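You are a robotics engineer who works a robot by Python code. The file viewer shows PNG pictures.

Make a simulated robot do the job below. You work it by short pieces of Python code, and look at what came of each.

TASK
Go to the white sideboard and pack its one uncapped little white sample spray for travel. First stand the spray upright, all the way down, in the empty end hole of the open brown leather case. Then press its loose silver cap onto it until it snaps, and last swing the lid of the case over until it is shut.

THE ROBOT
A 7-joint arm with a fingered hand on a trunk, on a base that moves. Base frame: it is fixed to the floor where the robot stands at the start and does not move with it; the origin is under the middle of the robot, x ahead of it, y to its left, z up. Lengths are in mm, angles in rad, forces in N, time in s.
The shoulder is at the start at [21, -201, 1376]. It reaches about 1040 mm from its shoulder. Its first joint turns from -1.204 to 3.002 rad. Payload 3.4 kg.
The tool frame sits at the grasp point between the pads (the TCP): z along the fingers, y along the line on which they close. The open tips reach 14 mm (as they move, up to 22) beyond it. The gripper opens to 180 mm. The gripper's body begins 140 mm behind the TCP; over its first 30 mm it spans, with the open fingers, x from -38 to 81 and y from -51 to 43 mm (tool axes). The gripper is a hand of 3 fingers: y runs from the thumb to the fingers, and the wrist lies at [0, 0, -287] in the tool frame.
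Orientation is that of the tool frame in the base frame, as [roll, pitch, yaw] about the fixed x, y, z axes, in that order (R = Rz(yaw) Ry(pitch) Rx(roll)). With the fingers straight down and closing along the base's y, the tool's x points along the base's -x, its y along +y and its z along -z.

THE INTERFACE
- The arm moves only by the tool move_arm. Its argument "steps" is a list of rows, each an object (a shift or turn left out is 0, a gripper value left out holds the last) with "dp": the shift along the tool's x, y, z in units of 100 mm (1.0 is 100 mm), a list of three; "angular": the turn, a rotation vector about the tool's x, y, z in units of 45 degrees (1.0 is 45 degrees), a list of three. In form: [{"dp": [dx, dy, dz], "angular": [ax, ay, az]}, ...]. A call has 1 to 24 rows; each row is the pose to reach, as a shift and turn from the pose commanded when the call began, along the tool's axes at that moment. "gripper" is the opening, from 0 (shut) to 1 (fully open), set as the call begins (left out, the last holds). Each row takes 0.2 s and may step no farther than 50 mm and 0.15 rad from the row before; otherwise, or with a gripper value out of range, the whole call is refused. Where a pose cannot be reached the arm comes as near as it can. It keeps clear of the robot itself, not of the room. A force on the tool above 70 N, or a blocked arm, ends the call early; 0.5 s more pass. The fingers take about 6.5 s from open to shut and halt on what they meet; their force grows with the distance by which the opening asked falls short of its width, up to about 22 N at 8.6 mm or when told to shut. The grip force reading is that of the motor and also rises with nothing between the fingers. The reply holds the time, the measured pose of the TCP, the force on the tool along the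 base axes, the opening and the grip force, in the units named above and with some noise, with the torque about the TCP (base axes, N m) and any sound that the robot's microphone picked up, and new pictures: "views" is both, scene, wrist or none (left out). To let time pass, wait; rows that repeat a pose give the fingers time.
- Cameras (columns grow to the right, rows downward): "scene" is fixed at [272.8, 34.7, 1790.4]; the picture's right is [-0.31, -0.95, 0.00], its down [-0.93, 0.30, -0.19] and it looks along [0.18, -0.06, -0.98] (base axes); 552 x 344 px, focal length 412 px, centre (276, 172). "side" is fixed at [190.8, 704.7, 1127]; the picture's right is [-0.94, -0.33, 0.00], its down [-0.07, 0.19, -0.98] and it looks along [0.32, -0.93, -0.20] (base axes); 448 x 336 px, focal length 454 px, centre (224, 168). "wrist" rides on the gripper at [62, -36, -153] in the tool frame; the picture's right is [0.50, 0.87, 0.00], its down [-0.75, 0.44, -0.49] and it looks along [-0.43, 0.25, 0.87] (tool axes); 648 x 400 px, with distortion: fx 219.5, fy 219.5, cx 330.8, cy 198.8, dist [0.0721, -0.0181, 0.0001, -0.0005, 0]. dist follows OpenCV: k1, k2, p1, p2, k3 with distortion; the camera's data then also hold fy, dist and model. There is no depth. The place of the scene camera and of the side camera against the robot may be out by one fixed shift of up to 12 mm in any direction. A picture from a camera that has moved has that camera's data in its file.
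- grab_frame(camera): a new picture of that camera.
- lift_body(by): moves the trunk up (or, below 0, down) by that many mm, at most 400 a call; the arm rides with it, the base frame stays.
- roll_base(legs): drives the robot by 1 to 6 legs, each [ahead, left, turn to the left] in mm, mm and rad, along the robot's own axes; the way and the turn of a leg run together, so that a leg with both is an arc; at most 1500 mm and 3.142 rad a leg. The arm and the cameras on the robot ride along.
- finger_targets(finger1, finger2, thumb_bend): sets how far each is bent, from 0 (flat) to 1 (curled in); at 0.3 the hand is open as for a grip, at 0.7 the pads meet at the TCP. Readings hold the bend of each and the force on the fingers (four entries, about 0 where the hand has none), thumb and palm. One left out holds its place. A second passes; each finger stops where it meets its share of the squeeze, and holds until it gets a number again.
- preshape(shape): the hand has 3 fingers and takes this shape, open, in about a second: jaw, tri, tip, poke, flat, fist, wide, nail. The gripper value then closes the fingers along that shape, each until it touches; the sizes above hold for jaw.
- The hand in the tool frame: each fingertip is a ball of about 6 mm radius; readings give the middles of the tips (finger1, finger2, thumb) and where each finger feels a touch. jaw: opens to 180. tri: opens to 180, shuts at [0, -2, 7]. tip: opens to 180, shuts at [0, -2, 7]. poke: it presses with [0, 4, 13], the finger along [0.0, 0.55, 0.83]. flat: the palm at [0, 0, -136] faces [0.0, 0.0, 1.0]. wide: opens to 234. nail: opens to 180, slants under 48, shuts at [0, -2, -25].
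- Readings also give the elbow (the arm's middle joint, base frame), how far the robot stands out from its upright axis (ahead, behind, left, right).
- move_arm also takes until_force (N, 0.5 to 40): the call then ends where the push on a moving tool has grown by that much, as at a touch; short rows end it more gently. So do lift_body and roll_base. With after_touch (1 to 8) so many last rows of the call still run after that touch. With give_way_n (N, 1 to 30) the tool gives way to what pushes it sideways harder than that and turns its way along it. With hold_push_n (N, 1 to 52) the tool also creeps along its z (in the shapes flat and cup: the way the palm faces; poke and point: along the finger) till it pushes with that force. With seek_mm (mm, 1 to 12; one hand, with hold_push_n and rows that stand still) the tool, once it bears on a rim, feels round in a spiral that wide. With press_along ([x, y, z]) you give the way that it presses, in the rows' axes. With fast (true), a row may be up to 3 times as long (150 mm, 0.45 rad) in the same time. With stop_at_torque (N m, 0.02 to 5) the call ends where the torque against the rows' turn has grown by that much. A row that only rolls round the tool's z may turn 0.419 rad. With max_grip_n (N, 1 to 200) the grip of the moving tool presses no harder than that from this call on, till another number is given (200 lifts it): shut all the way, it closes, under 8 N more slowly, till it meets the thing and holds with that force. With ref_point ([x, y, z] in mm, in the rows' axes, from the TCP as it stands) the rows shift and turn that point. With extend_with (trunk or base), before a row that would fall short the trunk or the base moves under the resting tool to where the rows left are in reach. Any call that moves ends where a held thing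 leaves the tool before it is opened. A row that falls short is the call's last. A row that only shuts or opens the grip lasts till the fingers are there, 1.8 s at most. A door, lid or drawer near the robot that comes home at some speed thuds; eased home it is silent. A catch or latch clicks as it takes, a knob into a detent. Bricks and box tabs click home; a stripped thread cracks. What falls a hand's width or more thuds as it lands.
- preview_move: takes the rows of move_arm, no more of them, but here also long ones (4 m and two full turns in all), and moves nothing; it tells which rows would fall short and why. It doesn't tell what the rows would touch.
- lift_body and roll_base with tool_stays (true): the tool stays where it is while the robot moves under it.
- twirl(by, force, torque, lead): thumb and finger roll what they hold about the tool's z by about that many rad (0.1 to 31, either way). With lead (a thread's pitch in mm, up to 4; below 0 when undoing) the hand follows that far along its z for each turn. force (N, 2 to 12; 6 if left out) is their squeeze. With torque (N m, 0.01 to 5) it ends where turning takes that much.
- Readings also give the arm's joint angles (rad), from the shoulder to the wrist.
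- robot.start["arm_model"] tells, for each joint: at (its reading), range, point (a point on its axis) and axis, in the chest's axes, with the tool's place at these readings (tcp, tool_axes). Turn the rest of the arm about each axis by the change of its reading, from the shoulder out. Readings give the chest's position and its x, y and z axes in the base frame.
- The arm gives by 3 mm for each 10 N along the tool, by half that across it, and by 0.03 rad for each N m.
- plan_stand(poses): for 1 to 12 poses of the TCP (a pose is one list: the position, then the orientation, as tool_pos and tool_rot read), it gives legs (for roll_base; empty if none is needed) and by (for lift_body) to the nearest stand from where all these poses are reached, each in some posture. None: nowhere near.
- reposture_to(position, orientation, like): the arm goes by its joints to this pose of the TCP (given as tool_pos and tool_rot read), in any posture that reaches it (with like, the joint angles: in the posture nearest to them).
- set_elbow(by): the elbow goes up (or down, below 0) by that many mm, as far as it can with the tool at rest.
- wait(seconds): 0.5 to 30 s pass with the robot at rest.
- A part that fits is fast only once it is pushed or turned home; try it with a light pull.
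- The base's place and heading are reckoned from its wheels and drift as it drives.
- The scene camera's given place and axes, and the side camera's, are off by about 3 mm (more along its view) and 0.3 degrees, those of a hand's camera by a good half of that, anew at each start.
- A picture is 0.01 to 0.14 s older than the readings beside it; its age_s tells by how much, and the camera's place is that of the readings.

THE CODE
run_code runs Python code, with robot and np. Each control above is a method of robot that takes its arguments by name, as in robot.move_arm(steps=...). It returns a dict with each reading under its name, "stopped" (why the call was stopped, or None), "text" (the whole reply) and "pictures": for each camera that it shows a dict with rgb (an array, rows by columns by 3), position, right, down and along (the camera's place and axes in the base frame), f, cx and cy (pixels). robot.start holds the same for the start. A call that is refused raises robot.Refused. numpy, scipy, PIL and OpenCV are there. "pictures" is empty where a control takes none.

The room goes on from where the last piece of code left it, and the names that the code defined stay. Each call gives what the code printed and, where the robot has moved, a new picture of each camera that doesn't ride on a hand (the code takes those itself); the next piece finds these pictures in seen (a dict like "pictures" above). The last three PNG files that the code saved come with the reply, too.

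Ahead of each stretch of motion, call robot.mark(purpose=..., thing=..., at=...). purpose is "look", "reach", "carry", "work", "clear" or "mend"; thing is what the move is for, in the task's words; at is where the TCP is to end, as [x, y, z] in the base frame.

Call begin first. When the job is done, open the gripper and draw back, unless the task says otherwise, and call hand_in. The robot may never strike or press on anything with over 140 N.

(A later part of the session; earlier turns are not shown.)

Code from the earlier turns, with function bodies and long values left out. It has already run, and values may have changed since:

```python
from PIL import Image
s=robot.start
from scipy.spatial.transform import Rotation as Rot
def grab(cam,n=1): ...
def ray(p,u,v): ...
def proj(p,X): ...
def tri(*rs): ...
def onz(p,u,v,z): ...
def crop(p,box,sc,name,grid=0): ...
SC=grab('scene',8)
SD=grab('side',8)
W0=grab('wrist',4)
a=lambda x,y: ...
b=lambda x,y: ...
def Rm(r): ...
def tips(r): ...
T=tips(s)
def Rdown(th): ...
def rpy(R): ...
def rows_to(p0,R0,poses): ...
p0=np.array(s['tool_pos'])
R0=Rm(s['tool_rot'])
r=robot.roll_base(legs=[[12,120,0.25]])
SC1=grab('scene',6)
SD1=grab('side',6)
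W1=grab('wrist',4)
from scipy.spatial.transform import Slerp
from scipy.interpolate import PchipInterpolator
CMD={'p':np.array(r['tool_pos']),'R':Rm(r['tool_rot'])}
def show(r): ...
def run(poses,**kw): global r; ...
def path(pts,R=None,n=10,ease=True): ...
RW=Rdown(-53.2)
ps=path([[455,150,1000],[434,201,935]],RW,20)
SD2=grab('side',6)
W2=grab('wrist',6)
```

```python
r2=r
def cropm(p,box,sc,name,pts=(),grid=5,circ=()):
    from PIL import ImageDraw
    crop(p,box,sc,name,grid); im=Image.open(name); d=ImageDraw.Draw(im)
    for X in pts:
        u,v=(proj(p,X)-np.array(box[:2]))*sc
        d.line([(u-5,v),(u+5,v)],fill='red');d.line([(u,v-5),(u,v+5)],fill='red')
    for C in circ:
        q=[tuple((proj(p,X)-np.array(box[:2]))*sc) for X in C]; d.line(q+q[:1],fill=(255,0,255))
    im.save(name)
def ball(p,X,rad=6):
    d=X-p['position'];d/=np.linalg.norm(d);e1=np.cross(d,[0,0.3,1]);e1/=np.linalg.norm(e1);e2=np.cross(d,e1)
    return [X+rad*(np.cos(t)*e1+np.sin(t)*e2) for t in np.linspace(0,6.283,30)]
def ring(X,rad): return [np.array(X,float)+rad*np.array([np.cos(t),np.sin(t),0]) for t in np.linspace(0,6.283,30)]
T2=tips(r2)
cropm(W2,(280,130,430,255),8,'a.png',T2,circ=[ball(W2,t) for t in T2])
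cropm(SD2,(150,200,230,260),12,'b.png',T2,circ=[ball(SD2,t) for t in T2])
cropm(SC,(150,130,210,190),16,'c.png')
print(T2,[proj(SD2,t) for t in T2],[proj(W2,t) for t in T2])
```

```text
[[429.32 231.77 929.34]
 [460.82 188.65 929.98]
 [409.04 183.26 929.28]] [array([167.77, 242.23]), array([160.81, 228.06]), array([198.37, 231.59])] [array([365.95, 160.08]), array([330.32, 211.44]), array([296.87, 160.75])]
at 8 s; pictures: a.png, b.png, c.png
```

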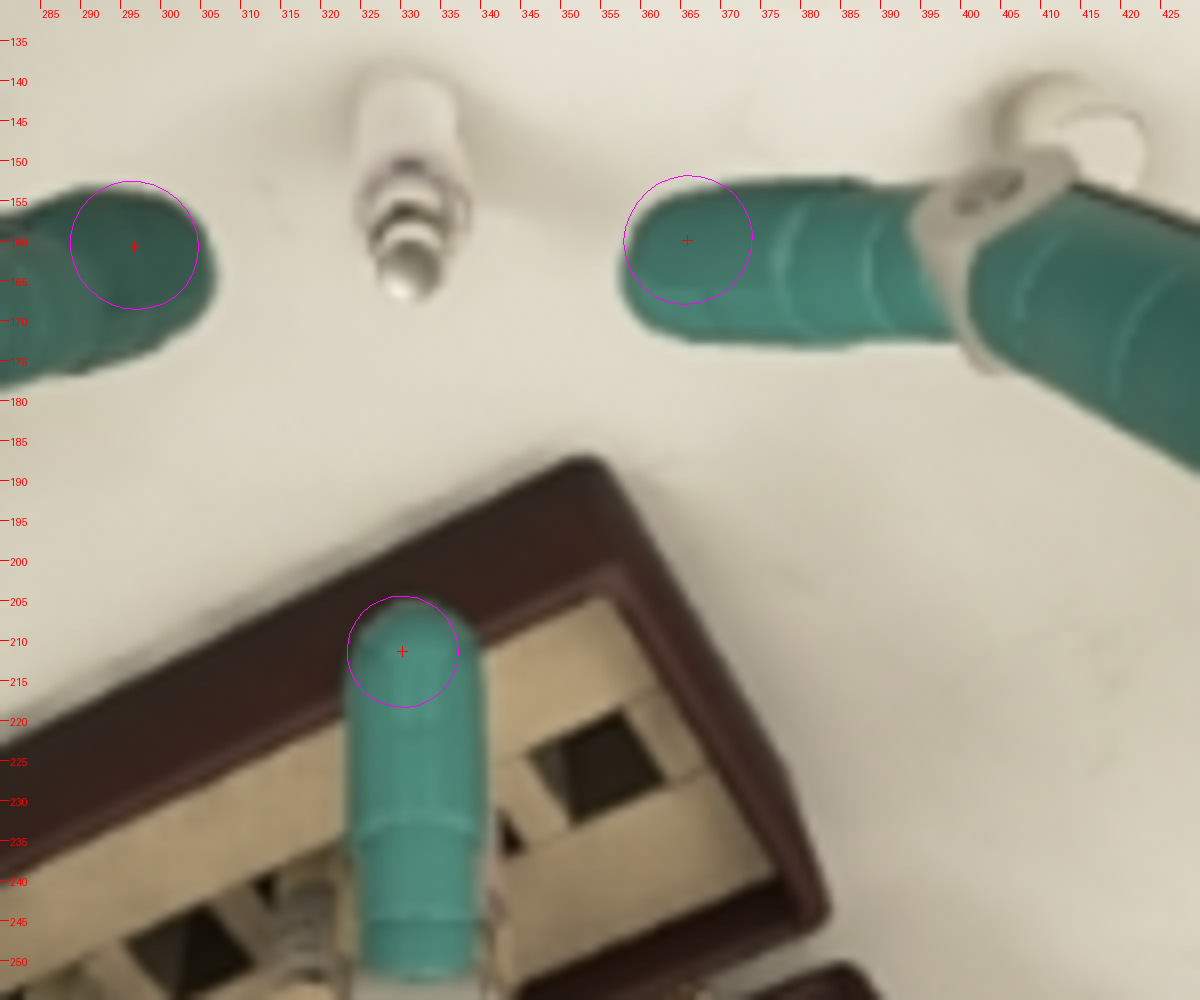

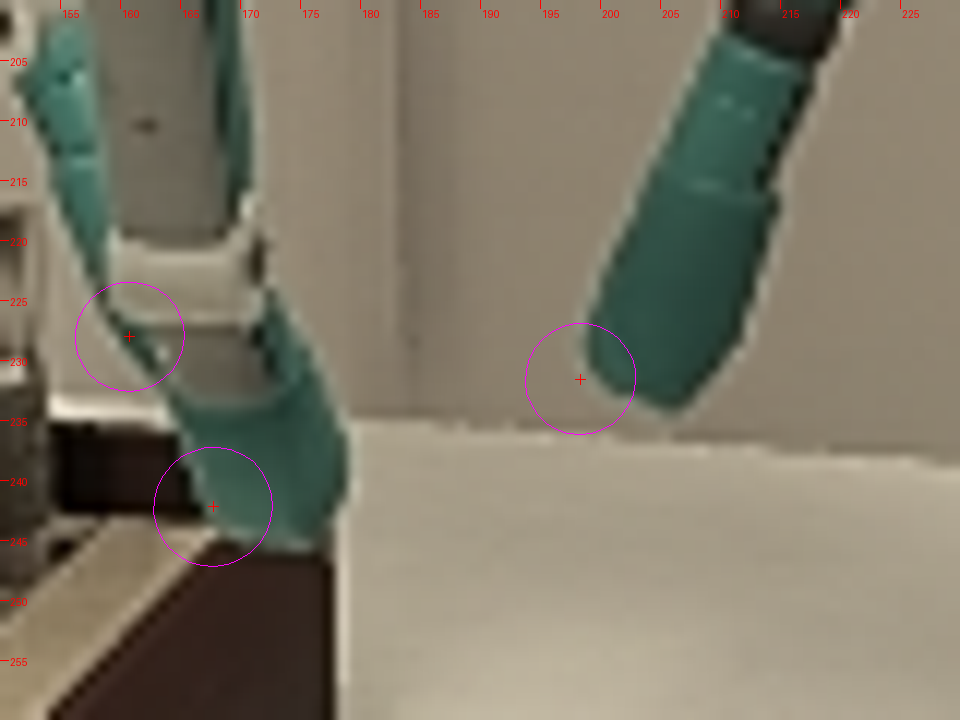

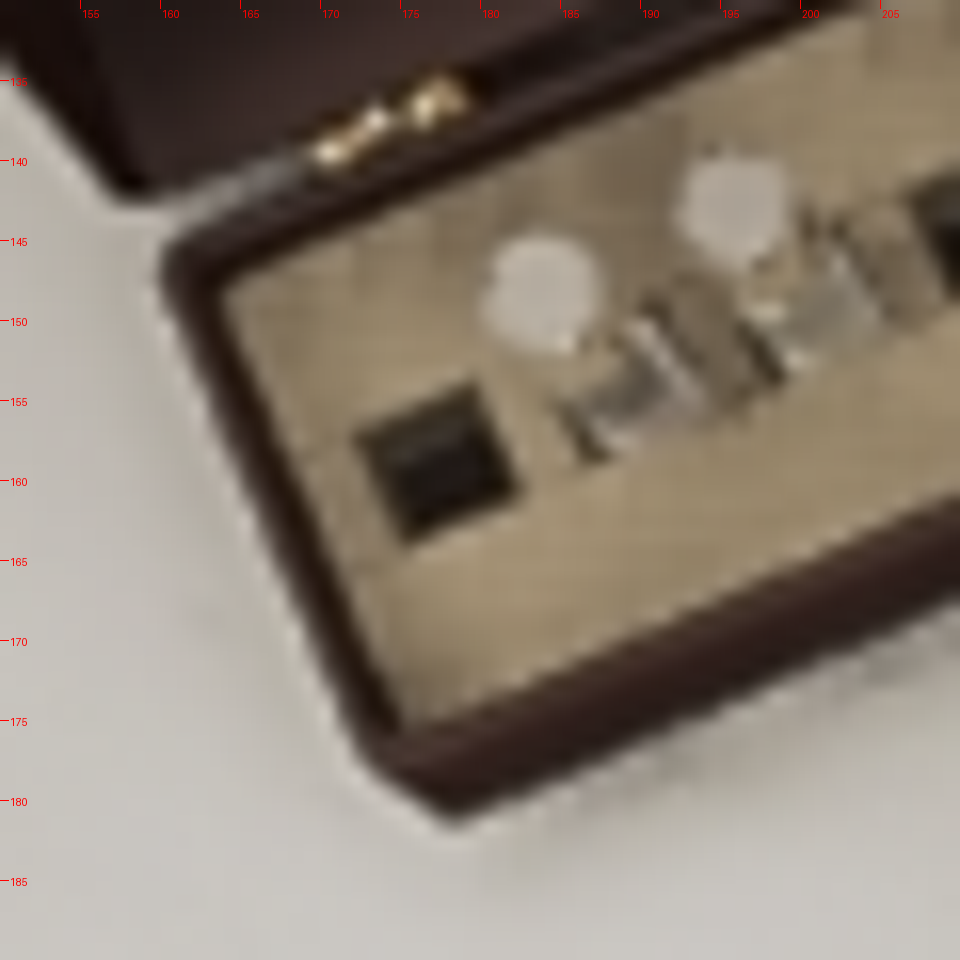

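```python
from scipy.optimize import least_squares
PICS={'SC':(SC,'scene'),'SD':(SD,'side'),'W1':(W1,'wrist'),'W2':(W2,'wrist')}
OBS=[] # pic, name or xyz, u, v, sigma
def ob(pic,n,x,y,box=(0,0),sc=1,sg=0.4): OBS.append((pic,n,box[0]+x/sc,box[1]+y/sc,sg))
for n,w_,s_ in [('hFR',(526,752),(524,494)),('hFL',(624,707),(402,548)),('hBL',(668,785),(352,432)),('hBR',(572,829),(474,381))]:
    ob('W2',n,*w_,(280,130),8,.3);ob('SC',n,*s_,(150,130),16,.3)
ob('W2','stop',409,270,(280,130),8);ob('SD','stop',275,125,(160,260),14)
ob('W2','ssh',413,212,(280,130),8);ob('SD','ssh',280,308,(160,260),14)
for n,pa,pb in [('cap1',(444,527),(542,347)),('cap2',(515,495),(584,314)),('cap4',(661,432),(659,257)),('cap5',(734,401),(694,232))]:
    ob('SC',n,*pa,(110,60),6,.3);ob('SD',n,*pb,(10,170),5,.3)
for n,pa,pb in [('FLrim',(383,706),(614,574)),('BLrim',(301,512),(324,546)),('FRrim',(842,505),(836,336)),('FLbot',(408,727),(614,718)),('lipL',(213,400),(240,236)),('topL',(170,293),(82,255)),('lipR',(708,190),(546,75))]:
    ob('SC',n,*pa,(110,60),6,.8);ob('SD',n,*pb,(10,170),5,.8)
ob('W2','FLrim',613,563,(280,130),8,.8);ob('W2','FLbot',590,453,(280,130),8,.8)
for n,q in [('cap5',(781,416)),('cap4',(802,431)),('cap2',(841,459)),('cap1',(859,472))]: ob('W1',n,*q,sc=2,sg=.5)
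ob('SC','tc',660,378,sc=2,sg=.5);ob('SD','tc',840,727,sc=3,sg=.5);ob('W1','tc',806,110,sc=2,sg=.7);ob('W2','tc',195,391,sc=2,sg=.6)
ob('SC','tc2',508,70,sc=2,sg=.6);ob('W1','tc2',550,441,sc=2,sg=.6)
ob('SC','b1',248,479,sc=2,sg=.6);ob('W2','b1',921,127,sc=2,sg=.8);ob('SC','b2',181,304,sc=2,sg=.6);ob('W2','b2',999,435,sc=2,sg=.8)
ob('SC','cap',195,855,(110,60),6);ob('W2','cap',1100,152,(280,130),8,.8);ob('SD','cap',132,988,(80,90),4,.8)
for t,q in zip(T2,[(366,163),(331.8,212.5),(298.5,163)]): ob('W2',t,*q,sg=.8)
ob('SD',T2[0],172.5,240.7,sg=.6);ob('SD',T2[2],203.5,229.4,sg=.6)
for t,q in zip(T,[(306.5,83.3),(237,83.3),(283.8,82.6)]): ob('SD',t,*q,sg=1.5)
ob('SC',T[0],476.5,125.6,sg=2);ob('SC',T[1],438.6,39.6,sg=2)
def fix(p,kind,c=None,extra=np.zeros(6)):
    c=CAL if c is None else c
    i={'scene':3,'side':9,'wrist':15}[kind]
    A=np.array([p['right'],p['down'],p['along']]).T
    q=dict(p); q['position']=p['position']+A@(c[i:i+3]+extra[:3])+(c[:3] if kind!='wrist' else 0)
    B=A@Rot.from_rotvec(c[i+3:i+6]+extra[3:]).as_matrix()
    q['right'],q['down'],q['along']=B.T
    if kind=='wrist': q['cx']=p['cx']+c[21];q['cy']=p['cy']+c[21]
    return q
def BA(verbose=True):
    global CAL,PT,FX
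    names=sorted({o[1] for o in OBS if isinstance(o[1],str)})
    wk=[k for k in PICS if PICS[k][1]=='wrist']
    X0=[tri(*[ray(PICS[o[0]][0],o[2],o[3]) for o in OBS if isinstance(o[1],str) and o[1]==n])[0] for n in names]
    sig=np.r_[[7]*3,[3,3,5],[.005]*3,[3,3,5],[.005]*3,[1.5,1.5,2.5],[.003]*3,.4,([.3]*3+[.001]*3)*len(wk)]
    m=len(sig)
    def cams(x): return {k:fix(p,kind,x[:22],x[22+6*wk.index(k):28+6*wk.index(k)] if k in wk else np.zeros(6)) for k,(p,kind) in PICS.items()}
    def res(x):
        C=cams(x);P=dict(zip(names,x[m:].reshape(-1,3)))
        return np.r_[np.concatenate([(proj(C[k],P[n] if isinstance(n,str) else n)-(u,v))/sg for k,n,u,v,sg in OBS]),x[:m]/sig]
    so=least_squares(res,np.r_[np.zeros(m),np.ravel(X0)],x_scale=np.r_[sig,np.ones(3*len(names))],loss='soft_l1',f_scale=2,max_nfev=12)
    CAL=so.x[:22];PT=dict(zip(names,so.x[m:].reshape(-1,3)));FX=cams(so.x)
    sd=np.sqrt(np.diag(np.linalg.inv(so.jac.T@so.jac)))[m:].reshape(-1,3)
    print('cal',CAL[:3],CAL[3:6],CAL[6:9]*1e3,CAL[9:12],CAL[12:15]*1e3,CAL[15:18],CAL[18:21]*1e3,CAL[21])
    for n,e in zip(names,sd): print(n,PT[n],e)
    rr=so.fun[:2*len(OBS)].reshape(-1,2)
    print([(o[0],o[1],x) for o,x in zip(OBS,rr) if np.abs(x).max()>1.8])
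BA()
H=np.mean([PT[k] for k in('hFR','hFL','hBL','hBR')],0);print('hole',H)
```

```text
cal [ 4.28 -4.11 -2.53] [ 1.23  1.73 -2.48] [-1.59 -1.73 -2.17] [-2.8   0.78  3.62] [-0.5  -1.29  3.08] [-1.52 -1.11 -6.92] [-0.39  4.59  1.16] -0.15819135023766953
BLrim [585.84 217.69 851.11] [1.89 1.86 1.86]
FLbot [503.11 206.81 809.84] [1.35 1.2  1.97]
FLrim [502.24 206.32 852.14] [1.24 1.07 1.89]
FRrim [524.03  15.81 850.36] [1.88 2.2  2.12]
b1 [419.13 383.48 758.69] [ 4.38 11.29 26.63]
b2 [637.95 388.68 812.48] [3.76 2.62 5.19]
cap [475.46 295.54 831.29] [1.12 0.99 1.52]
cap1 [552.38 158.19 891.46] [0.87 1.09 1.06]
cap2 [555.9  129.42 891.5 ] [0.85 1.09 1.06]
cap4 [563.17  70.82 890.7 ] [0.84 1.03 1.09]
cap5 [566.61  41.02 890.07] [0.85 1.04 1.11]
hBL [552.15 198.69 848.13] [1.79 0.69 2.78]
hBR [554.39 179.86 848.26] [1.62 0.76 2.57]
hFL [533.4  197.07 848.3 ] [1.74 0.72 2.92]
hFR [536.31 178.14 847.16] [1.59 0.79 2.69]
lipL [605.26 219.16 939.25] [1.97 1.86 1.72]
lipR [628.13  28.69 939.42] [1.94 2.05 2.2 ]
ssh [434.72 200.61 862.36] [0.63 0.65 1.14]
stop [435.84 199.3  879.94] [0.61 0.62 1.1 ]
tc [ 376.17 -139.47  802.  ] [1.08 1.37 1.39]
tc2 [823.79 -83.27 792.64] [4.67 1.78 7.46]
topL [653.18 225.87 930.77] [2.11 1.84 1.79]
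[('W2', 'FLbot', array([ 0.38, -1.83])), ('SC', 'tc', array([ 0.56, -3.29])), ('SC', 'b1', array([-1.92, -3.25])), ('W2', 'b1', array([-2.04, -1.24])), ('SD', array([409.04, 183.26, 929.28]), array([-0.82,  2.16]))]
hole [544.06 188.44 847.96]
at 8 s; pictures: none, as the robot has not moved
```

```python
def meas(n=8):
    rs=[robot.grab_frame(camera='wrist') for _ in range(n)]
    return rs
q=robot.grab_frame(camera='wrist');print(list(q.keys()))
robot.mark(purpose='reach',thing='uncapped white sample spray',at=[435,200,862])
run(path([[435.7,200,861.5]],n=8),gripper=0.16)
r3=r;SD3=grab('side',6);W3=grab('wrist',6)
T3=tips(r3);w=fix(W3,'wrist');sd=fix(SD3,'side')
cropm(w,(285,135,380,225),10,'a.png',[PT['stop'],PT['ssh']],circ=[ball(w,t) for t in T3]+[ring(PT['ssh'],8.2)])
cropm(sd,(140,250,220,335),11,'b.png',[PT['stop'],PT['ssh']],circ=[ball(sd,t) for t in T3])
cropm(w,(0,0,648,400),2,'c.png',PT.values(),20)
print(T3,T3.mean(0))
```

```text
['stopped', 'text', 'taken', 'pictures']
{'stopped': None, 'time': 9.6, 'tool_pos': [435.1, 202.3, 863.8], 'tool_rot': [3.141, -0.001, 2.213], 'force': [-0.1, 0.0, 0.1], 'ft_torque': [0.01, 0.03, 0.0], 'width': 28.7, 'finger_force': 0.1, 'finger forces': [0.0, 0.0, 0.0, 0.0, 0.0, 0.0], 'fingertips': [[18.8, 9.4, 7.5], [-17.7, 10.7, 6.9], [-0.5, -20.5, 6.1]], 'joint angles': [0.922, 0.52, -1.466, 1.984, 0.963, -1.587, 1.038]}
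{"joints allow a turn about the tool's z of": [2.443, -4.363]}
[[431.37 222.99 856.32]
 [454.27 194.54 856.89]
 [418.98 189.63 857.69]] [434.87 202.39 856.97]
at 10 s; pictures: scene, side, a.png, b.png, c.png
```

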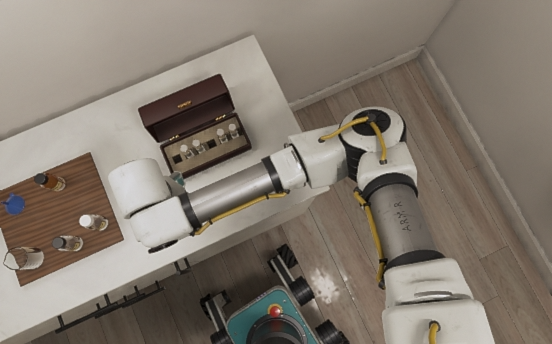

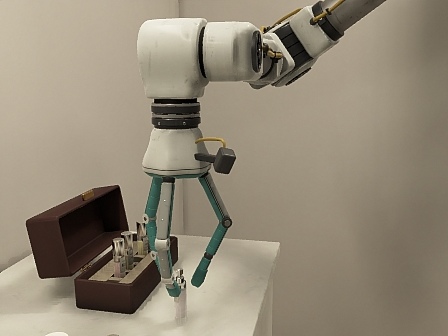

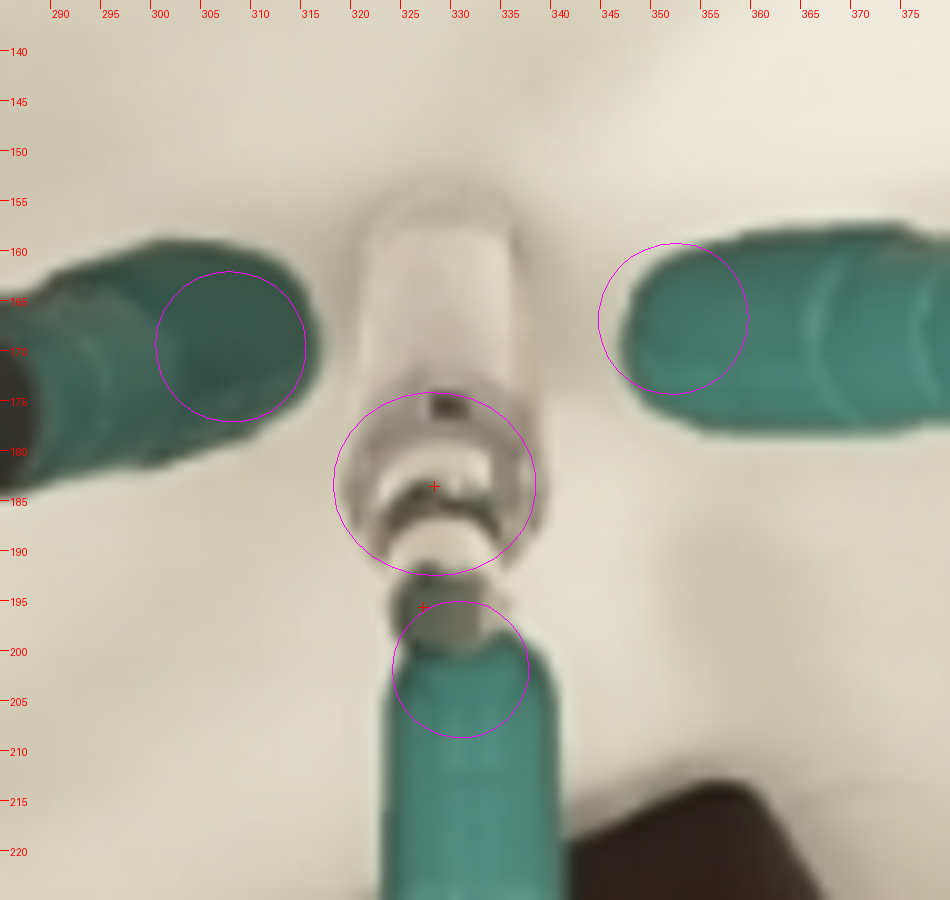

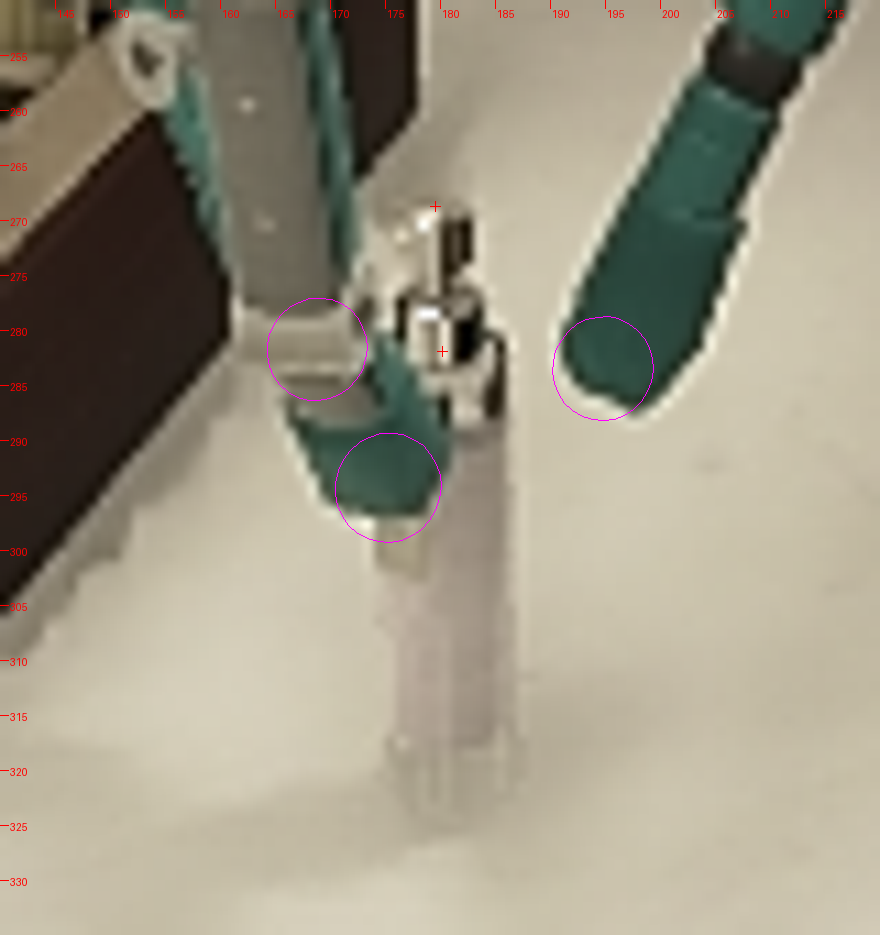

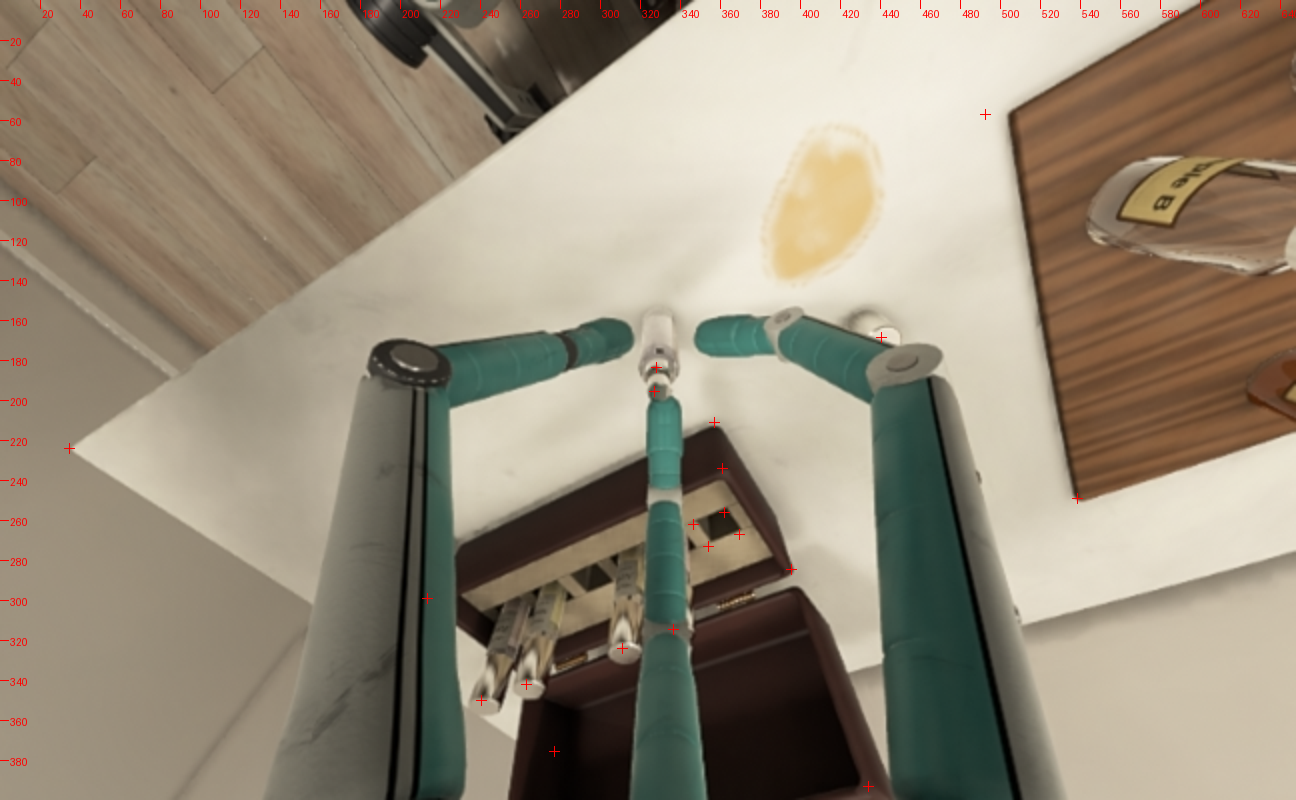

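```python
w0=s['pictures']['wrist']
def toolpose(W):
    A=np.array([W['right'],W['down'],W['along']]).T
    R=Rot.from_matrix(A@CT.T).as_matrix(); return W['position']-R@Ct,R
# hand-eye as given
Cs=[];ts=[]
for rr,W in((s,W0),(r2,W2),(r3,W3)):
    R=Rm(rr['tool_rot']);Cs.append(R.T@np.array([W['right'],W['down'],W['along']]).T);ts.append(R.T@(W['position']-rr['tool_pos']))
R=Rm(s['tool_rot']);print(R.T@(w0['position']-s['tool_pos']),ts)
CT=Rot.from_matrix(Cs).mean().as_matrix();Ct=np.array([62.2,-35.9,-153]);print(CT*100)
print(toolpose(W2)[0],toolpose(W3)[0],CMD['p'])
print(np.array([robot.grab_frame(camera='wrist')['pictures']['wrist']['position'] for _ in range(5)]))
cropm(W3,(335,205,425,310),10,'a.png');cropm(W3,(220,260,340,370),8,'b.png');cropm(SD,(70,225,185,320),10,'c.png')
```

```text
[  62.62  -36.15 -151.88] [array([  62.62,  -36.15, -151.88]), array([  62.87,  -36.17, -153.36]), array([  62.81,  -35.09, -153.76])]
[[ 49.89 -75.46 -42.62]
 [ 86.66  43.43  24.55]
 [ -0.02 -49.18  87.07]]
[432.59 201.32 936.71] [435.13 203.16 864.47] [435.7 200.  861.5]
[[ 369.4  231.4 1017.6]
 [ 369.4  231.4 1017.6]
 [ 369.4  231.4 1017.6]
 [ 369.4  231.4 1017.6]
 [ 369.4  231.4 1017.6]]
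at 10 s; pictures: a.png, b.png, c.png
```

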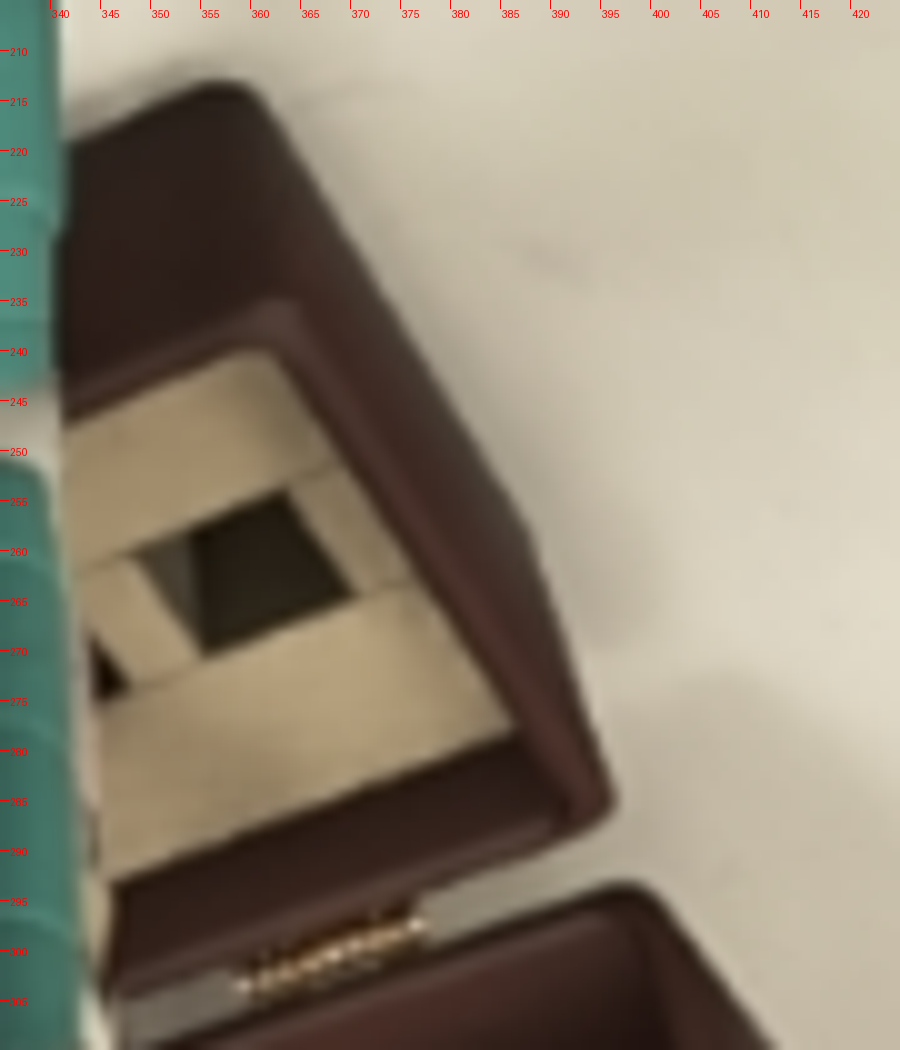

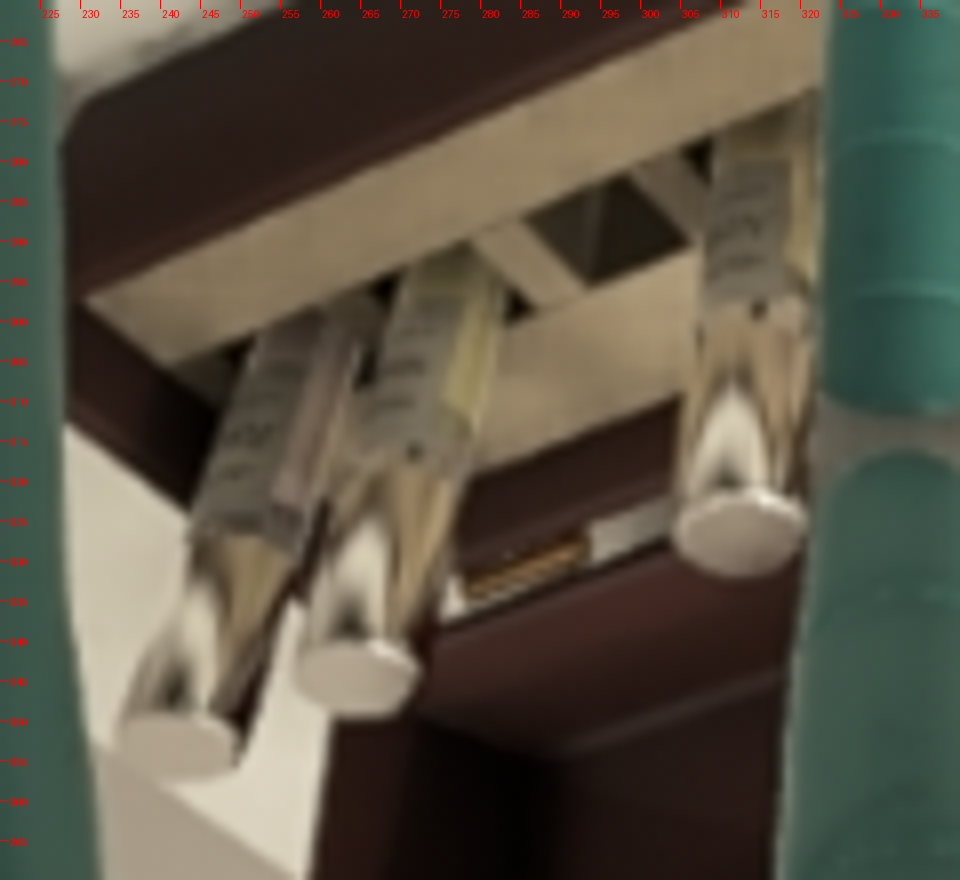

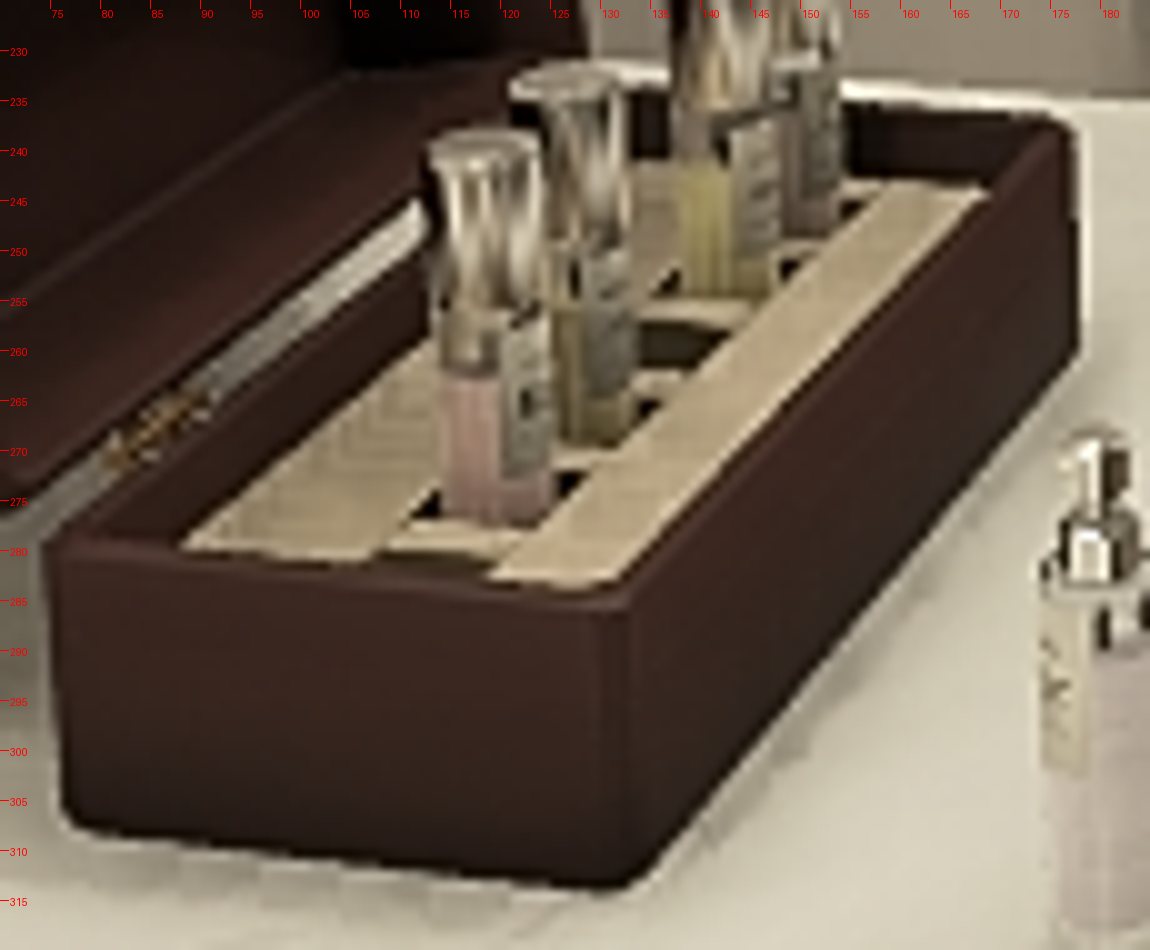

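```python
Ct=np.array([62.4,-35.9,-153])
PICS['W3']=(W3,'wrist')
for n,q in [('hFR',(130,553)),('hFL',(286,487)),('hBL',(360,595)),('hBR',(205,660))]: ob('W3',n,*q,(335,205),10,.3)
for n,q in [('FLrim',(283,305)),('FLbot',(230,76)),('BLrim',(615,808))]: ob('W3',n,*q,(335,205),10,1.2)
for n,q in [('cap2',(741,535)),('cap4',(357,679)),('cap5',(176,744))]: ob('W3',n,*q,(220,260),8,.3)
ob('SD','hFR',512,558,(70,225),10,.5);ob('SD','hBR',375,549,(70,225),10,.5)
ob('W3','ssh',442,485,(285,135),10);ob('W3','stop',440,608,(285,135),10)
ob('W3','b1',1009,113,sc=2,sg=.8);ob('W3','b2',1079,501,sc=2,sg=.8);ob('W3','tc',72,449,sc=2,sg=.8)
p3,R3=toolpose(W3)
def ntips(p,R,w): return np.array([p+R@np.array([(w/2+6.3)*np.cos(a),(w/2+6.3)*np.sin(a),7]) for a in np.radians([30,150,270])])
T3=ntips(p3,R3,28.7)
ob('SD',T3[0],175.6,292.5,sg=.8);ob('SD',T3[2],195.6,282.3,sg=.6)
for t,q in zip(T3,[(355,169.5),(332,204.5),(309,169.5)]): ob('W3',t,*q,sg=.8)
BA()
H=np.mean([PT[k] for k in('hFR','hFL','hBL','hBR')],0);print('hole',H,'tool',p3,R3[:,2]*1000)
```

```text
cal [ 2.95 -1.5  -1.36] [1.22 0.17 2.3 ] [2.62 1.34 2.03] [-1.17 -0.46 -1.7 ] [-3.68 -5.04  2.96] [-1.24 -1.42 -3.15] [0.11 1.35 3.73] -0.0581104561140747
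BLrim [592.82 215.32 845.45] [1.49 1.16 1.48]
FLbot [507.89 204.95 803.14] [1.07 0.91 1.54]
FLrim [506.46 205.1  846.58] [1.11 0.84 1.41]
FRrim [530.52  11.46 844.7 ] [1.51 1.95 1.89]
b1 [412.33 358.39 811.39] [1.34 3.19 5.9 ]
b2 [642.99 387.97 807.62] [2.36 1.59 2.53]
cap [479.65 294.74 825.87] [0.83 0.8  1.26]
cap1 [556.65 156.49 888.57] [0.66 0.73 0.83]
cap2 [559.92 127.89 888.57] [0.65 0.58 0.8 ]
cap4 [567.05  69.06 888.07] [0.65 0.69 0.82]
cap5 [570.39  39.18 887.53] [0.66 0.73 0.83]
hBL [561.61 197.5  833.25] [1.12 0.5  1.41]
hBR [564.36 177.64 833.02] [0.87 0.52 1.08]
hFL [542.33 195.48 833.38] [1.07 0.47 1.45]
hFR [544.12 175.9  833.85] [0.79 0.5  1.06]
lipL [612.76 216.05 935.32] [1.57 1.53 1.47]
lipR [635.31  24.84 934.99] [1.66 1.82 1.83]
ssh [435.85 200.23 859.24] [0.49 0.44 0.84]
stop [437.   199.33 877.27] [0.48 0.42 0.8 ]
tc [ 377.01 -139.82  799.02] [0.84 1.14 1.14]
tc2 [821.61 -86.84 798.83] [4.03 1.56 6.27]
topL [661.37 223.15 926.69] [1.73 1.54 1.57]
[('W3', array([454.21, 194.86, 857.43]), array([ 0.35, -2.11]))]
hole [553.1  186.63 833.37] tool [435.25 203.   864.47] [   -1.68     0.74 -1000.  ]
at 10 s; pictures: none, as the robot has not moved
```

```python
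robot.mark(purpose='reach',thing='uncapped white sample spray',at=[436.2,200.1,859])
tg=CMD['p']+[0.9,-2.8,-5.5]
run([(CMD['p']+0.7*(tg-CMD['p']),RW),(tg,RW)],gripper=0.0,max_grip_n=7.5)
r4=r;SD4=grab('side',4);W4=grab('wrist',4)
p4,R4=toolpose(W4);print(p4);print(r['text'])
w=fix(W4,'wrist');sd=fix(SD4,'side')
cropm(w,(285,135,380,225),10,'a.png',[PT['stop'],PT['ssh']],circ=[ring(PT['ssh'],8.2)])
cropm(sd,(140,250,220,335),11,'b.png',[PT['stop'],PT['ssh']])
```

```text
{'stopped': None, 'time': 10.6, 'tool_pos': [436.5, 198.7, 858.4], 'tool_rot': [3.141, -0.001, 2.213], 'force': [0.0, -0.4, 0.5], 'ft_torque': [-0.01, 0.01, 0.01], 'width': 10.9, 'finger_force': 5.1, 'finger forces': [2.4, 2.5, 0.0, 0.1, 2.4, 0.0], 'fingertips': [[11.1, 7.5, 8.0], [-12.1, 7.2, 6.7], [0.0, -12.9, 8.0]], 'joint angles': [0.913, 0.527, -1.47, 1.977, 0.955, -1.573, 1.03]}
{'touch': [[7.6, 3.5, 7.8], [-7.9, 4.7, 6.4], [0.3, -6.4, 8.1]], "joints allow a turn about the tool's z of": [2.443, -4.363]}
[436.21 199.36 857.7 ]
time: 10.6
tool_pos: [436.5, 198.7, 858.4]
tool_rot: [3.141, -0.001, 2.213]
force: [0.0, -0.4, 0.5]
ft_torque: [-0.01, 0.01, 0.01]
width: 10.9
finger_force: 5.1
shape: jaw
bend: [0.67, 0.67, 0.68]
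finger forces: [2.4, 2.5, 0.0, 0.1, 2.4, 0.0]
fingertips: [[11.1, 7.5, 8.0], [-12.1, 7.2, 6.7], [0.0, -12.9, 8.0]]
touch: [[7.6, 3.5, 7.8], [-7.9, 4.7, 6.4], [0.3, -6.4, 8.1]]
joint angles: [0.913, 0.527, -1.47, 1.977, 0.955, -1.573, 1.03]
elbow: [378.0, -161.2, 1166.0]
joints allow a turn about the tool's z of: [2.443, -4.363]
trunk travel left (down, up): [-482.0, 61.0]
robot x, y, heading: [-4.1, 121.4, 0.253]
stands out: [503.0, 289.0, 260.0, 438.0]
chest position: [2.1, 116.7, 1374.7]
chest axes: [[0.9688, 0.2479, -0.0044], [-0.2479, 0.9688, 0.0031], [0.0051, -0.0019, 1.0]]
at 11 s; pictures: scene, side, a.png, b.png
```

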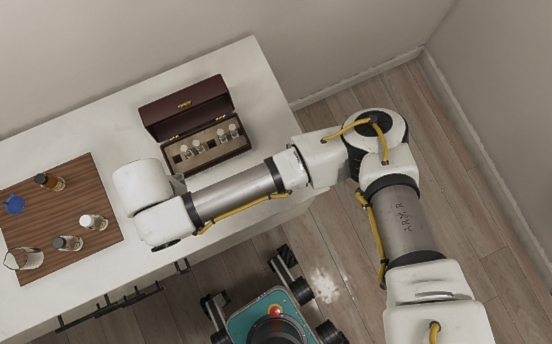

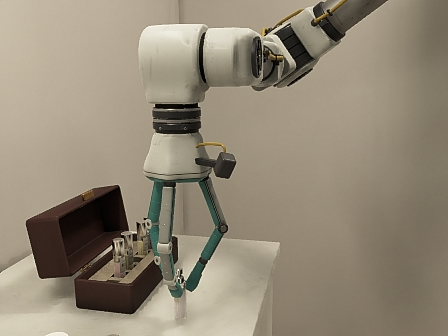

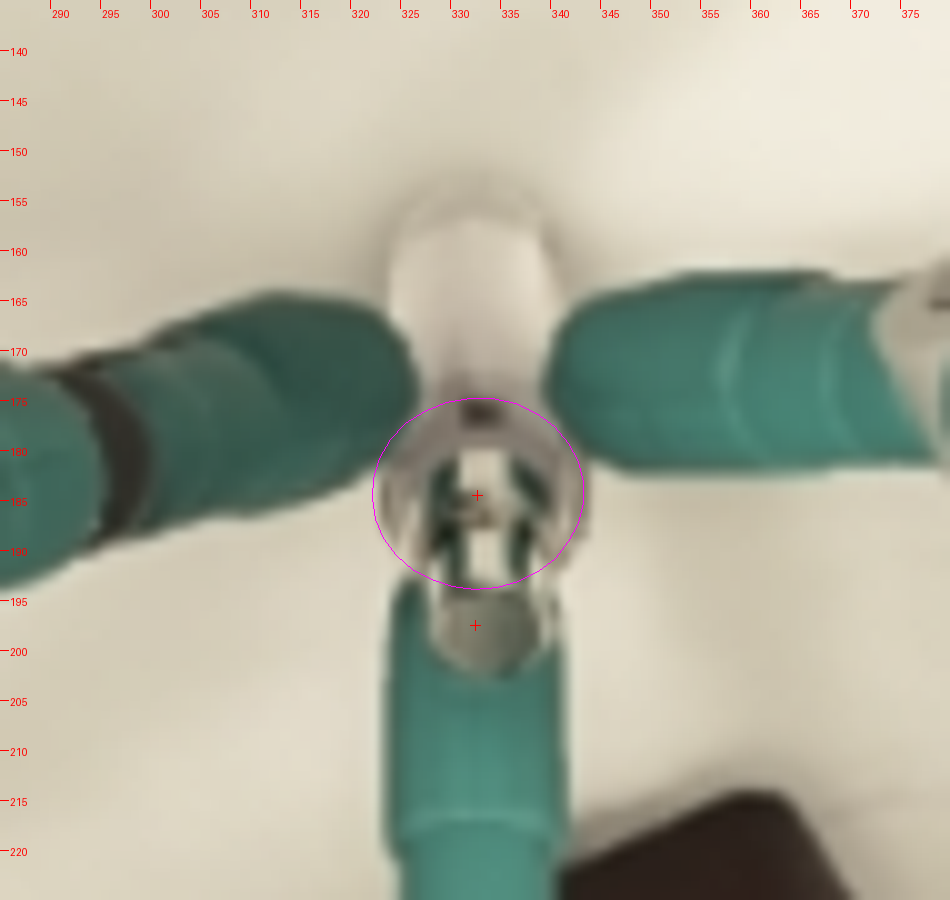

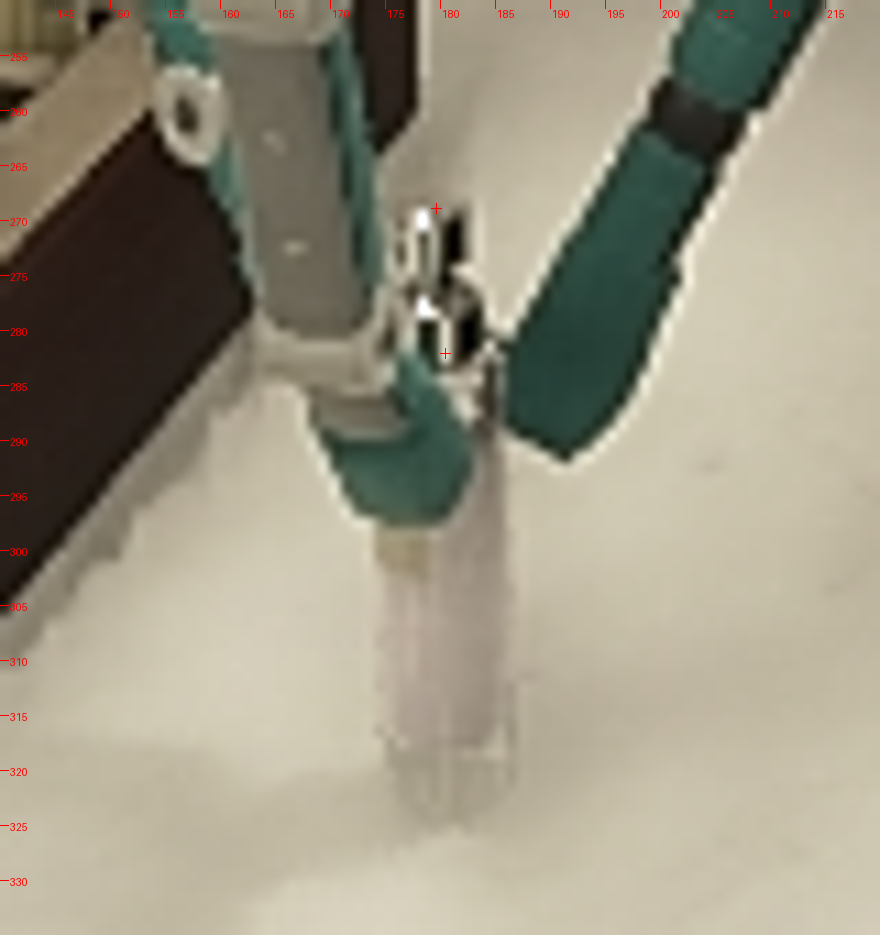

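```python
CMD['p']=p4.copy()
RH=Rdown(-63.2)
robot.mark(purpose='carry',thing='white sample spray to the empty end hole',at=[553,186.5,903])
run(path([[438,199,890],[475,195,922],[535,188.5,922],[553,186.5,903]],RH,14),max_grip_n=10)
r5=r;SD5=grab('side',4);W5=grab('wrist',4)
p5,R5=toolpose(W5);print(p5,R5[:,2]*1000)
w=fix(W5,'wrist');sd=fix(SD5,'side')
HC=[PT[k] for k in('hFR','hFL','hBL','hBR')]
cropm(w,(290,120,375,210),11,'a.png',HC,circ=[ring(p5+58*R5[:,2],8.2)])
cropm(sd,(80,215,150,295),12,'b.png',HC,circ=[ring(p5+58*R5[:,2],8.2)])
cropm(w,(0,0,648,400),2,'c.png',PT.values(),20)
```

```text
{'stopped': None, 'time': 13.9, 'tool_pos': [553.4, 185.7, 903.5], 'tool_rot': [3.141, 0.001, 2.045], 'force': [-0.9, -0.3, -0.8], 'ft_torque': [0.0, 0.0, 0.01], 'width': 12.7, 'finger_force': 7.1, 'finger forces': [6.2, 6.4, 0.0, 0.0, 6.1, 0.0], 'fingertips': [[9.8, 5.3, 7.2], [-10.8, 5.8, 6.8], [0.6, -10.9, 7.3]], 'joint angles': [1.031, 0.508, -1.349, 1.737, 1.096, -1.593, 0.948]}
{'touch': [[7.6, 4.6, 7.0], [-8.3, 3.9, 6.5], [-0.5, -6.3, 7.5]], "joints allow a turn about the tool's z of": [2.443, -4.014]}
[552.43 183.97 903.92] [    0.61    -2.06 -1000.  ]
at 14 s; pictures: scene, side, a.png, b.png, c.png
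```

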